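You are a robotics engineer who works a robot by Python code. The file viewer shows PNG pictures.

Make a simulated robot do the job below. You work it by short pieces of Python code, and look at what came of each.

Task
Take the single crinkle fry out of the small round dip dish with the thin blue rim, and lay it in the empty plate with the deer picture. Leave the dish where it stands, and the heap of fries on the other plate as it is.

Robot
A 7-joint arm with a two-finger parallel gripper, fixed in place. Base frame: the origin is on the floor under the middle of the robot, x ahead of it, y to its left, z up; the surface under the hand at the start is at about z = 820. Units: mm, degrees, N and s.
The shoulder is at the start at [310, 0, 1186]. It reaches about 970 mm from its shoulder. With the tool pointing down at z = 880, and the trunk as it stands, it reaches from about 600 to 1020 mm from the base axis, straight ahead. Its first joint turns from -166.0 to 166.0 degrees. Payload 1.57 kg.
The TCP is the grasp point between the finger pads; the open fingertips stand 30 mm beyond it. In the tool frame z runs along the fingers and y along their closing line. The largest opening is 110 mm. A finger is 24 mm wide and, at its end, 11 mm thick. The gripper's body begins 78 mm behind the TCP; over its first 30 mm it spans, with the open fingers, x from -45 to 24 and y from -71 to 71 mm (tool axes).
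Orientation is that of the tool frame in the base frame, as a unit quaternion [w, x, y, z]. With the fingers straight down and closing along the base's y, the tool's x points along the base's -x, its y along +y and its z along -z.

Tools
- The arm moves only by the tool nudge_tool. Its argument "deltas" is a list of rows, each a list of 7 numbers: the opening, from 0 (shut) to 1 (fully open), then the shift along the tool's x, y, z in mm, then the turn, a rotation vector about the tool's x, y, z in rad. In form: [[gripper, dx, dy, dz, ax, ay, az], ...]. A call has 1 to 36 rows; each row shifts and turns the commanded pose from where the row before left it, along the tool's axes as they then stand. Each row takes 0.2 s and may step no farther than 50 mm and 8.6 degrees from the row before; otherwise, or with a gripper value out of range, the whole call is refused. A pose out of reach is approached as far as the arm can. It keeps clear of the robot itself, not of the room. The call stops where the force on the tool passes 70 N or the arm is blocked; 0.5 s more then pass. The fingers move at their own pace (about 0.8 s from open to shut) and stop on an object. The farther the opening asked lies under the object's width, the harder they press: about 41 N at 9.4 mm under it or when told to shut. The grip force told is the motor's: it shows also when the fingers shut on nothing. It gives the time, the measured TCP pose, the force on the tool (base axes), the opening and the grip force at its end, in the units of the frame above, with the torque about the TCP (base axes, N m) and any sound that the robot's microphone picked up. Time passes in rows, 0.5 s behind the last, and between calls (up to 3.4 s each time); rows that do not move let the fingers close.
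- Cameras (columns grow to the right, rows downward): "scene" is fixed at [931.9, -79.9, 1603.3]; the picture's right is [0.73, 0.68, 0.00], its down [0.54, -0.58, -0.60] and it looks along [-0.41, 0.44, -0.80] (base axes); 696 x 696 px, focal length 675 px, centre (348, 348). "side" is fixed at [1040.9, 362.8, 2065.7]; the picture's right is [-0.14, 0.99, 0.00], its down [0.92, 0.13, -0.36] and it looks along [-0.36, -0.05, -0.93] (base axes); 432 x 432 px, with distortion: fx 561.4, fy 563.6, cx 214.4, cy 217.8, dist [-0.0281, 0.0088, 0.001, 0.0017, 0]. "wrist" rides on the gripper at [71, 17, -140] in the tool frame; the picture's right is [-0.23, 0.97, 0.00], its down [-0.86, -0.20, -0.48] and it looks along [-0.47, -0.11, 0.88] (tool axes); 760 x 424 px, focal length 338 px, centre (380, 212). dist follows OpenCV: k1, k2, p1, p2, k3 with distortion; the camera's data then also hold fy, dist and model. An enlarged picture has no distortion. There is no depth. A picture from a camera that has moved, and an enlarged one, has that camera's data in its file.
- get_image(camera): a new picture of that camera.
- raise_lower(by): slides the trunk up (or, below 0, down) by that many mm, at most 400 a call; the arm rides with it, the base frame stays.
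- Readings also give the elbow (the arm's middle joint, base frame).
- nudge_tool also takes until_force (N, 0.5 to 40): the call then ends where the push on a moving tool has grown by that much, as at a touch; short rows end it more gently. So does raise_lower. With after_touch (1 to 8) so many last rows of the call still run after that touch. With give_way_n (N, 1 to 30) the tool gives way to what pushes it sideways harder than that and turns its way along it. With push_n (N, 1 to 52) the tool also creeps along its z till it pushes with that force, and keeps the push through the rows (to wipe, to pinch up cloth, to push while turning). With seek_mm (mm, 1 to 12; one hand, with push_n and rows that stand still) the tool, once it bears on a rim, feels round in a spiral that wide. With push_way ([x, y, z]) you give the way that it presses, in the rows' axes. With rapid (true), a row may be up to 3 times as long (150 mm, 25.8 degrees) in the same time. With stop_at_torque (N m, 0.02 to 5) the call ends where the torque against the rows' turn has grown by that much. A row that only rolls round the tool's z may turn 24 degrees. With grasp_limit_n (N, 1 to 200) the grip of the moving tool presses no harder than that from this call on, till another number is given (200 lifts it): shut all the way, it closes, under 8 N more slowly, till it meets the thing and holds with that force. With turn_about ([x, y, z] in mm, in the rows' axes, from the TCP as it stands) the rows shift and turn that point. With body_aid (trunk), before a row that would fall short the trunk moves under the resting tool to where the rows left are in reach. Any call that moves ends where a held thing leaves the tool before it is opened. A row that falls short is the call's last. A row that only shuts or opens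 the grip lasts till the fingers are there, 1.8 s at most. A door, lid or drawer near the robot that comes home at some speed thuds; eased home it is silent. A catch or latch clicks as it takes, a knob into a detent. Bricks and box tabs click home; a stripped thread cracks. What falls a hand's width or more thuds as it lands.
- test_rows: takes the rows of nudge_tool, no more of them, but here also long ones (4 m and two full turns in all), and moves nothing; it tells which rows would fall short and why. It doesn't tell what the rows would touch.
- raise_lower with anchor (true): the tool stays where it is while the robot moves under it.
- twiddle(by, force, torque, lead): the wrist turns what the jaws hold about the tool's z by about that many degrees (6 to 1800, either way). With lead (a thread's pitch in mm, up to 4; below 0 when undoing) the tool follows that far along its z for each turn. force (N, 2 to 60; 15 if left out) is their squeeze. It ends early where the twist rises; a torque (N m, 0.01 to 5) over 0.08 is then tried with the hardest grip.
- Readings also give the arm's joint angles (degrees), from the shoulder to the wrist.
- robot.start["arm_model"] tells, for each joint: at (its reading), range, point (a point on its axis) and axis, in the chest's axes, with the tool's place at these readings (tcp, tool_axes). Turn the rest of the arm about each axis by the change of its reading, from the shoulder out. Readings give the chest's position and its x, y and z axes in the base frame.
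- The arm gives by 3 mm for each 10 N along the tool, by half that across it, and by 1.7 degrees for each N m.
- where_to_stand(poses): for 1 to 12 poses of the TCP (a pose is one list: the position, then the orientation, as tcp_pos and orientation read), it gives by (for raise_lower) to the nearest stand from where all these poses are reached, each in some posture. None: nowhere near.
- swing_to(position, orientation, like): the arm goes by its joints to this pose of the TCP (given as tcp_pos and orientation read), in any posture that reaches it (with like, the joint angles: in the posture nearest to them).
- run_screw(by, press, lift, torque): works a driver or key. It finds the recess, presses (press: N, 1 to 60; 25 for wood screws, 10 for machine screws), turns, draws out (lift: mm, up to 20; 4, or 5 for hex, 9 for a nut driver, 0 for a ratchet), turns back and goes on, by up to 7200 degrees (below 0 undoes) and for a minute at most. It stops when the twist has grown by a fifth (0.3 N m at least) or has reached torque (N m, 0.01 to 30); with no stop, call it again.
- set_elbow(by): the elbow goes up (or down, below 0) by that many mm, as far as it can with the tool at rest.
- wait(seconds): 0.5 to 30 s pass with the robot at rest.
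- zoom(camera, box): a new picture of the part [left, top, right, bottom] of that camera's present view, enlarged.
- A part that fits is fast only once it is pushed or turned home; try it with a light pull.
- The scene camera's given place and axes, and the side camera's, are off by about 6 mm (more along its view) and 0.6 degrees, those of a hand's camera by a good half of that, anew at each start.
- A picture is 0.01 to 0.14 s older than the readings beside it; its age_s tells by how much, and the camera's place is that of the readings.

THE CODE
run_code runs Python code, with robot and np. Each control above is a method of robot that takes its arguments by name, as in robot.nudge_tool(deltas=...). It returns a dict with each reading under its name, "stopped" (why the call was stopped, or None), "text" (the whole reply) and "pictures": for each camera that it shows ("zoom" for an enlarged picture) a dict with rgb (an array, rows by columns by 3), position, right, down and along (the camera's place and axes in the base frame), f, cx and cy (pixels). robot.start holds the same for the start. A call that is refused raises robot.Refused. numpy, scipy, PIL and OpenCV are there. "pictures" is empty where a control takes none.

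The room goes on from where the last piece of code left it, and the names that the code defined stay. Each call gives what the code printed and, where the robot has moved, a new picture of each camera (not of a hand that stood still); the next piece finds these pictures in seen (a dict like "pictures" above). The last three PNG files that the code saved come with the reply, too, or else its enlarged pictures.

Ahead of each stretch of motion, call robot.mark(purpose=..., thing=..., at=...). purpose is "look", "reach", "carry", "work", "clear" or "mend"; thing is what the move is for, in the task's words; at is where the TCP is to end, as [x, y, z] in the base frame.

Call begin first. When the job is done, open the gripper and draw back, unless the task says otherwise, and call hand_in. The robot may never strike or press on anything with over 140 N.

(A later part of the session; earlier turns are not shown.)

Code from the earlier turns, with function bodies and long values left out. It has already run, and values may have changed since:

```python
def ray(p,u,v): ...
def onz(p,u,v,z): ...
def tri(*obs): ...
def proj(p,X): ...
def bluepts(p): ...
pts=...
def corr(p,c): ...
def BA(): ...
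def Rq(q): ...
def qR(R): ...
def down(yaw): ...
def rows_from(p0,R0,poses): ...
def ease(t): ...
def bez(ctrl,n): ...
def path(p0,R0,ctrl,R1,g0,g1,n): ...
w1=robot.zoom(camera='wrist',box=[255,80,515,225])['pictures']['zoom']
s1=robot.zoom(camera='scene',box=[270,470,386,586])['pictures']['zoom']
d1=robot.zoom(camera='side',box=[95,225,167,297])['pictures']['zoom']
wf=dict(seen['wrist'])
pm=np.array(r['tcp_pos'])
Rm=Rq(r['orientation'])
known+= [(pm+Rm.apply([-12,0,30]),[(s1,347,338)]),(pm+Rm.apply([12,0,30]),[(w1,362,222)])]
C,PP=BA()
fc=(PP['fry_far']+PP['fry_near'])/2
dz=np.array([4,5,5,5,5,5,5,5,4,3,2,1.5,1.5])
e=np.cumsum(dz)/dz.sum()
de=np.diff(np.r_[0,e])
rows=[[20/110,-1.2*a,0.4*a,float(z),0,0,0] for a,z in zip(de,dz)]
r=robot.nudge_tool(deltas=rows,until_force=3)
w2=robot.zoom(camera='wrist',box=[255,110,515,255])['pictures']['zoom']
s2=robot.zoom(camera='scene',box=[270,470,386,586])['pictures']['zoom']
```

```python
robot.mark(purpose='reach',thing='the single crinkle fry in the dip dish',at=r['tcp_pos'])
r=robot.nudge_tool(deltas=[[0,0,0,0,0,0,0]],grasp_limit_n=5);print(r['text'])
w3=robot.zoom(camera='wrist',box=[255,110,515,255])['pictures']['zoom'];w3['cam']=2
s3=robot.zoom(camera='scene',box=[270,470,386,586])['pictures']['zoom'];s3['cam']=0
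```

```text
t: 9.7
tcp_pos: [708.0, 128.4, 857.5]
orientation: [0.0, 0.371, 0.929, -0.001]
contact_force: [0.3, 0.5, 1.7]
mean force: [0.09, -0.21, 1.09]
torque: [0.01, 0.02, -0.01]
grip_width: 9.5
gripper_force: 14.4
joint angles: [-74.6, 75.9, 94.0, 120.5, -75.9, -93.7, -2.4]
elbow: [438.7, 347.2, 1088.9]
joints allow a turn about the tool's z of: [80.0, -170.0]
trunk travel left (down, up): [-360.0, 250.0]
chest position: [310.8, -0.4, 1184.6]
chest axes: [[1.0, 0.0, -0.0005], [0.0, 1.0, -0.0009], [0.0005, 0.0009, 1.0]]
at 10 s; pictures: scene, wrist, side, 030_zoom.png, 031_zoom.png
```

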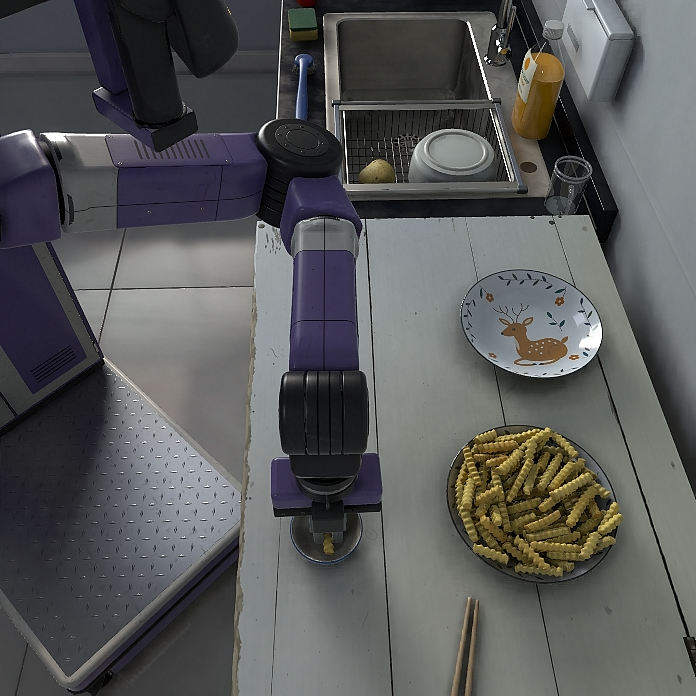

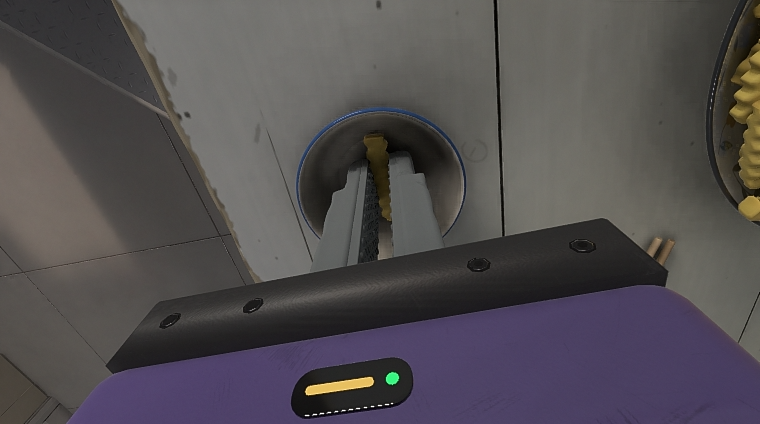

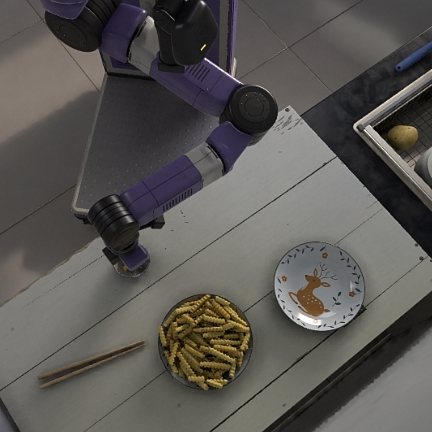

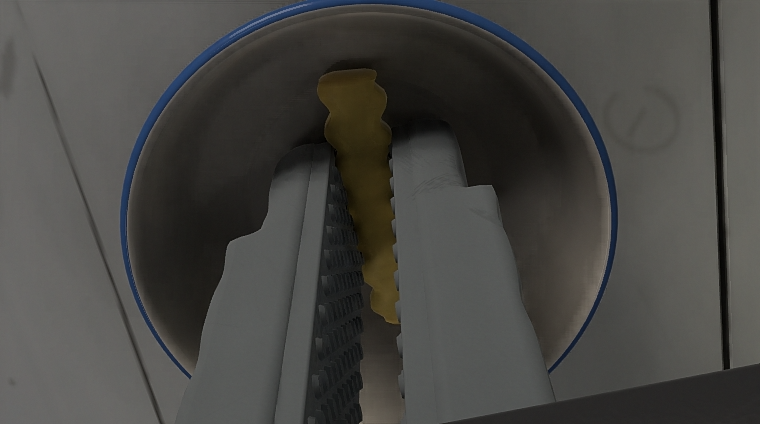

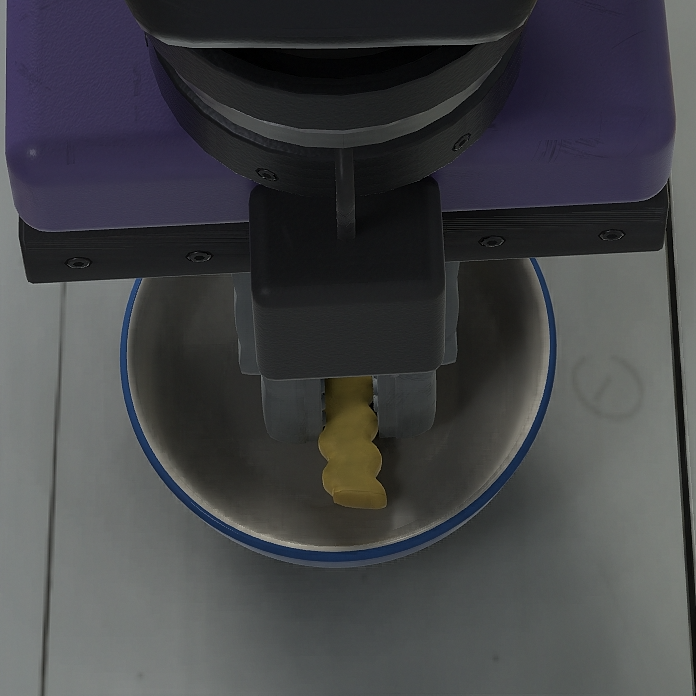

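```python
pm=np.array(r['tcp_pos']);Rm=Rq(r['orientation'])
tgt=np.array([705,551,872.])
ctrl=[[pm[0],pm[1],930],[pm[0],pm[1],990],[705,551,990],[705,551,930],tgt]
print(bez([pm,*ctrl],20)[0])
rows=path(pm,Rm,ctrl,Rm,0,0,20)
t=robot.test_rows(deltas=rows+[[0,0,0,18,0,0,0],[.3,0,0,-110,0,0,0]]);print(t['text'])
if t['text'].startswith('every'):
    robot.mark(purpose='carry',thing='the crinkle fry to the deer plate',at=[705,551,856])
    r=robot.nudge_tool(deltas=rows);print(r['text'])
    w4=robot.zoom(camera='wrist',box=[200,50,560,251])['pictures']['zoom'];w4['cam']=2
    s4=robot.zoom(camera='scene',box=[472,260,588,376])['pictures']['zoom'];s4['cam']=0
```

```text
[[708.   128.4  861.28]
 [708.   128.67 872.1 ]
 [707.98 131.13 888.97]
 [707.91 140.8  909.18]
 [707.77 160.88 927.38]
 [707.57 188.78 941.11]
 [707.34 221.6  950.94]
 [707.08 257.6  957.64]
 [706.81 295.57 961.7 ]
 [706.54 334.51 963.37]
 [706.26 373.48 962.77]
 [705.99 411.56 959.9 ]
 [705.73 447.8  954.67]
 [705.5  481.16 946.81]
 [705.29 510.28 935.84]
 [705.13 533.07 921.07]
 [705.03 546.38 903.09]
 [705.   550.5  886.59]
 [705.   550.99 875.78]
 [705.   551.   872.  ]]
every row is in reach
t: 14.1
tcp_pos: [704.8, 550.5, 874.2]
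orientation: [0.0, 0.371, 0.929, -0.001]
contact_force: [0.7, -0.1, 0.4]
torque: [-0.02, 0.01, 0.01]
grip_width: 9.4
gripper_force: 13.7
joint angles: [-78.5, 78.2, 77.5, 52.5, -73.1, -92.5, 71.3]
elbow: [420.3, 359.5, 1113.9]
joints allow a turn about the tool's z of: [100.0, -250.0]
trunk travel left (down, up): [-360.0, 250.0]
chest position: [310.8, 0.2, 1184.3]
chest axes: [[1.0, 0.0, -0.0005], [0.0, 1.0, -0.0014], [0.0005, 0.0014, 1.0]]
at 14 s; pictures: scene, wrist, side, 035_zoom.png, 036_zoom.png
```

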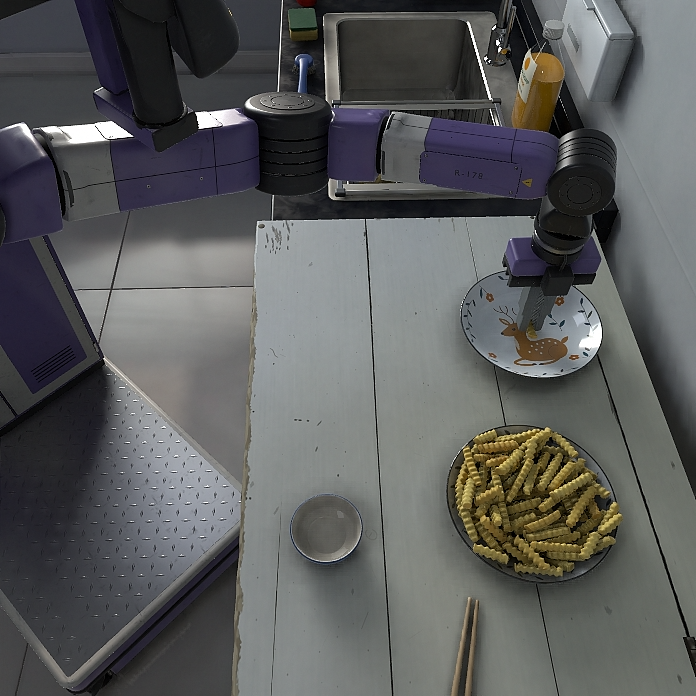

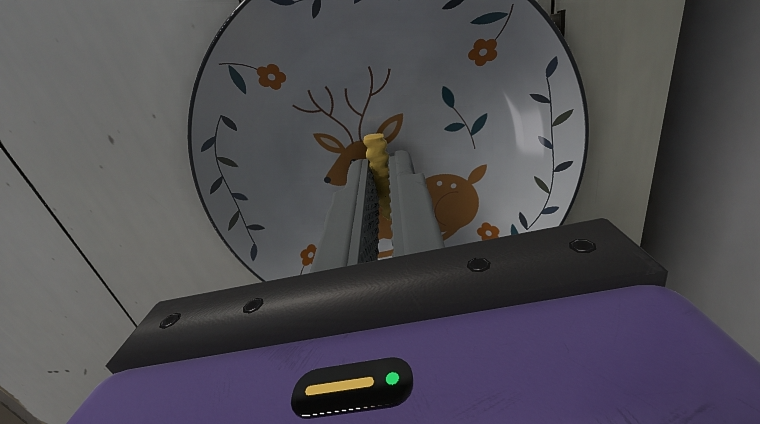

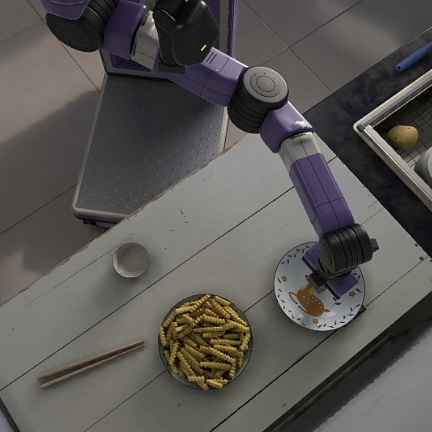

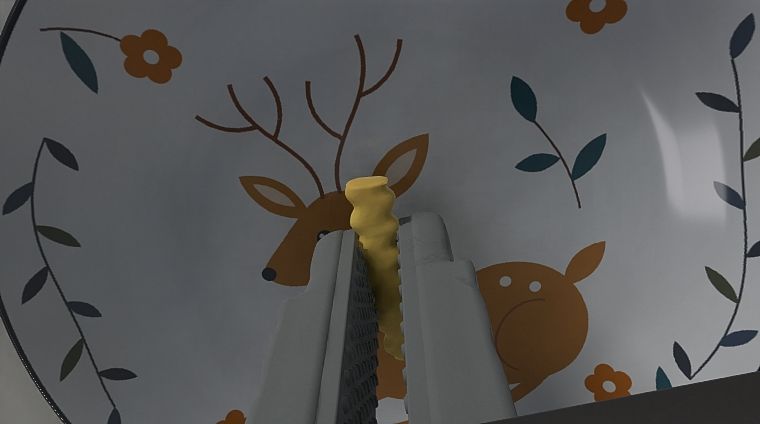

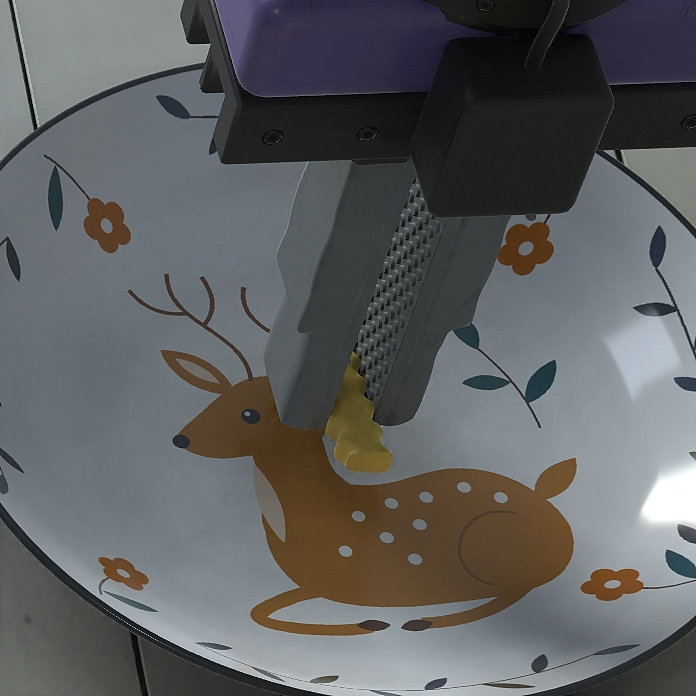

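```python
robot.mark(purpose='carry',thing='the crinkle fry to the deer plate',at=[705,551,856])
r=robot.nudge_tool(deltas=[[0,0,0,z,0,0,0] for z in (4,4,3,2,1.5,1,1,1,1,1,1,1,1)],until_force=2);print(r['text'])
s5=robot.zoom(camera='scene',box=[472,260,588,376])['pictures']['zoom']
```

```text
t: 16.2
tcp_pos: [704.7, 549.9, 857.6]
orientation: [0.0, 0.371, 0.929, -0.001]
contact_force: [0.7, -0.2, -0.5]
torque: [0.03, 0.01, 0.0]
grip_width: 9.4
gripper_force: 13.6
joint angles: [-78.3, 76.9, 77.6, 51.8, -72.2, -91.4, 71.7]
elbow: [422.2, 354.8, 1106.1]
joints allow a turn about the tool's z of: [100.0, -250.0]
trunk travel left (down, up): [-360.0, 250.0]
chest position: [310.8, 0.2, 1184.2]
chest axes: [[1.0, 0.0, -0.0005], [0.0, 1.0, -0.0014], [0.0005, 0.0014, 1.0]]
stopped in row 8: the force on the tool changed by as much as was asked; the commanded pose now lies on the row's line, as far along as the tool got
at 16 s; pictures: scene, wrist, side, 039_zoom.png
```

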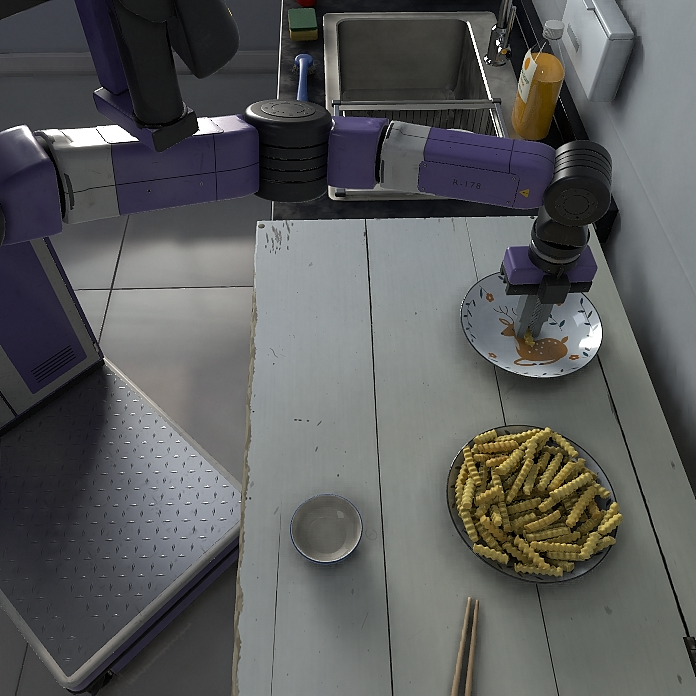

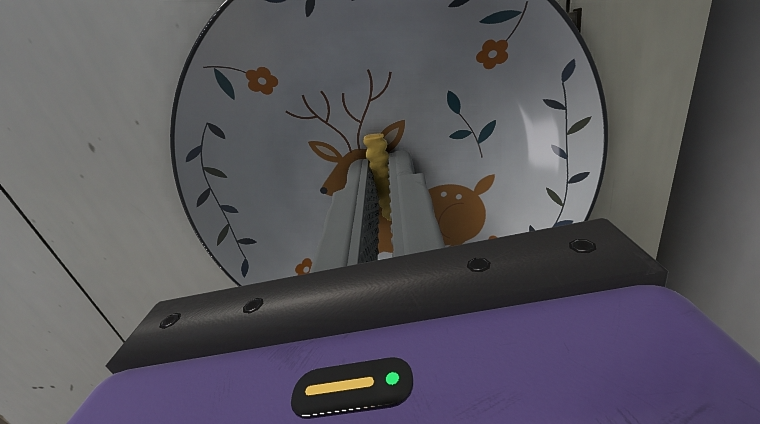

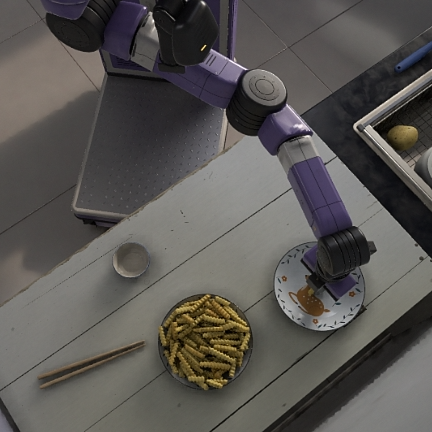

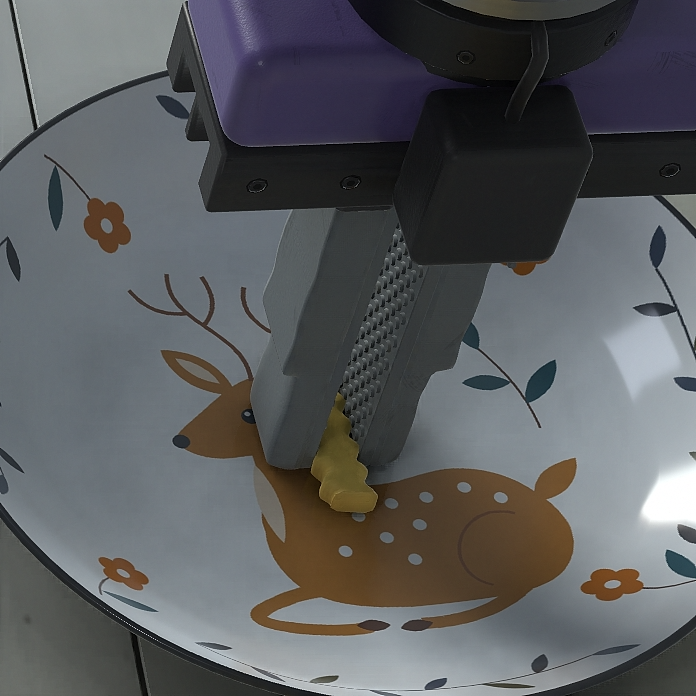

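```python
pts['nose'].append((w4,269,274));pts['twig'].append((w4,580,208));pts['flower'].append((w4,151,57));pts['flower2'].append((w4,597,6));pts['flower3'].append((w4,609,386));pts['eye'].append((w4,324,236))
C,PP=BA()
```

```text
cost 7.5915433604930005 table 818.8500122119004 1.212297135718099
[[-1.58  2.35 -0.69]
 [ 0.81  0.91 -0.11]
 [-1.61  1.98 -0.57]] [[-0.15  0.04 -0.23]
 [-0.27  0.06  0.15]
 [ 0.03 -0.12  0.06]]
T_spot [659.99 195.06 818.86] [0.48 0.55 1.29]
T_ring [742.54 165.73 818.86] [0.47 0.54 1.24]
T_smear [637.17 108.6  818.89] [0.51 0.55 1.26]
T_nail [249.32 441.51 818.94] [0.87 0.74 1.29]
T_blot [372.55 434.75 818.81] [0.78 0.72 1.26]
T_m1 [283.74 480.43 818.71] [0.86 0.77 1.28]
T_m2 [318.64 436.28 818.89] [0.81 0.73 1.27]
fry_far [689.37 145.21 832.65] [0.45 0.51 1.46]
fry_near [724.79 111.39 834.03] [0.47 0.53 1.35]
eye [688.36 542.44 823.4 ] [0.47 0.56 1.27]
nose [680.77 523.86 823.85] [0.48 0.58 1.24]
flower [629.46 561.86 833.1 ] [0.49 0.54 1.31]
flower2 [711.   628.08 832.3 ] [0.49 0.56 1.49]
flower3 [782.82 551.59 832.62] [0.55 0.6  1.25]
flower4 [696.95 474.39 833.27] [0.77 1.02 1.98]
twig [742.82 588.08 824.09] [0.52 0.56 1.34]
at 16 s; pictures: none, as the robot has not moved
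```

```python
e=ease(np.arange(0,8)/7);dz=np.diff(e)*125
gs=[.25,.25,.4,.6,.8,1,1]
rows=[[.25,0,0,0,0,0,0]]+[[g,0,0,-float(z),0,0,0] for g,z in zip(gs,dz)]
t=robot.test_rows(deltas=rows);print(t['text'])
if t['text'].startswith('every'):
    robot.mark(purpose='clear',thing='the crinkle fry in the deer plate',at=[705,550,982])
    r=robot.nudge_tool(deltas=rows);print(r['text'])
    robot.zoom(camera='scene',box=[445,240,620,415]);robot.zoom(camera='scene',box=[270,330,636,696])
```

```text
every row is in reach
t: 19.2
tcp_pos: [704.7, 550.3, 983.1]
orientation: [0.001, 0.372, 0.928, -0.002]
contact_force: [0.4, -0.1, -0.3]
torque: [0.01, 0.0, -0.01]
grip_width: 110.1
gripper_force: 0.1
joint angles: [-75.9, 80.9, 60.1, 53.3, -64.0, -107.4, 72.8]
elbow: [436.5, 360.9, 1145.0]
joints allow a turn about the tool's z of: [10.0, -250.0]
trunk travel left (down, up): [-360.0, 250.0]
chest position: [310.0, 1.9, 1182.2]
chest axes: [[1.0, 0.0, -0.0005], [0.0, 1.0, -0.0014], [0.0005, 0.0014, 1.0]]
at 19 s; pictures: scene, wrist, side, 043_zoom.png, 044_zoom.png
```

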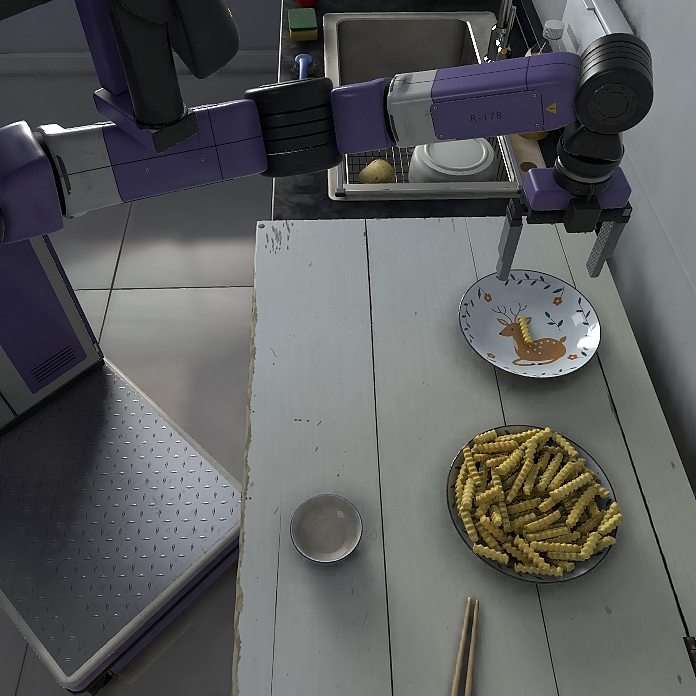

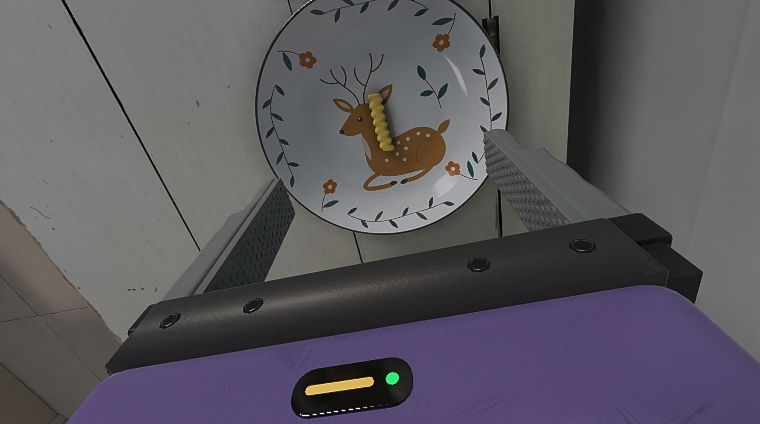

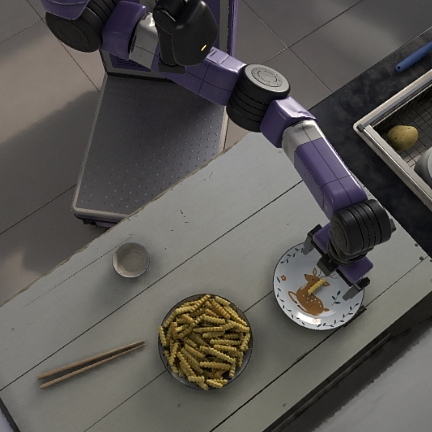

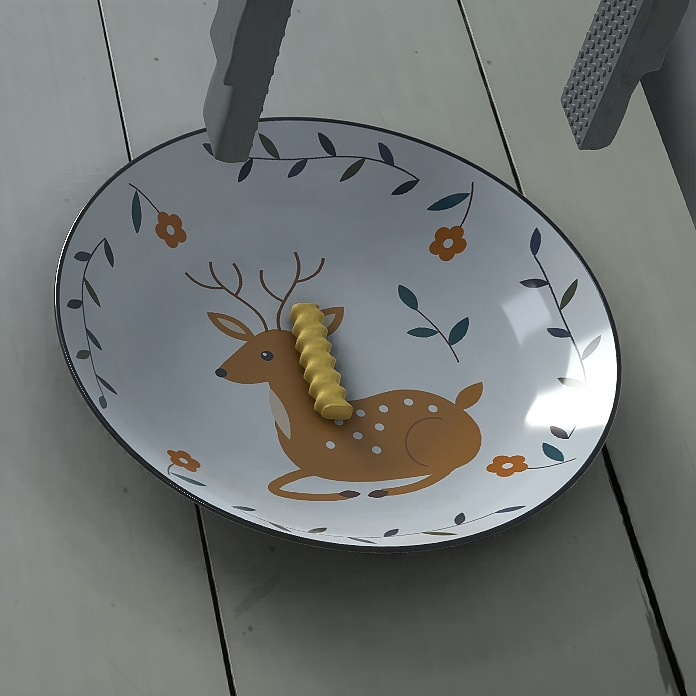

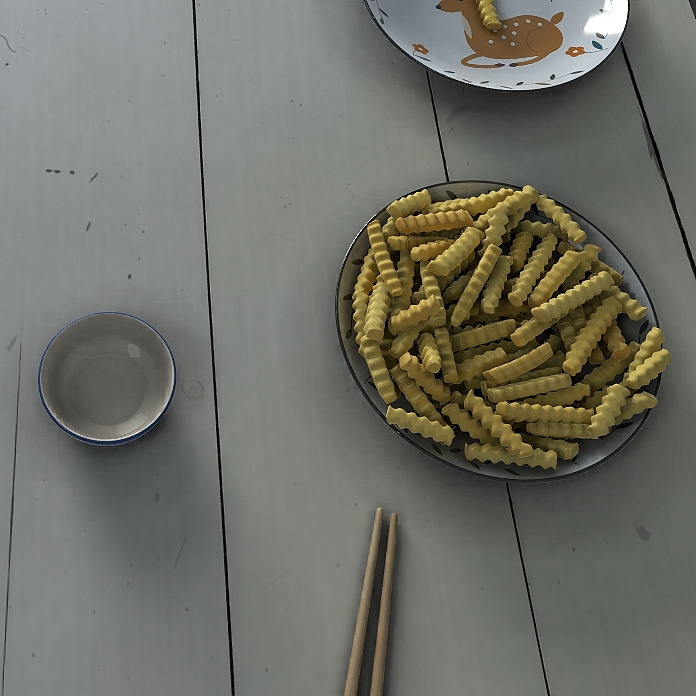

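Request:
hand_in()

```text
Handed in.
```

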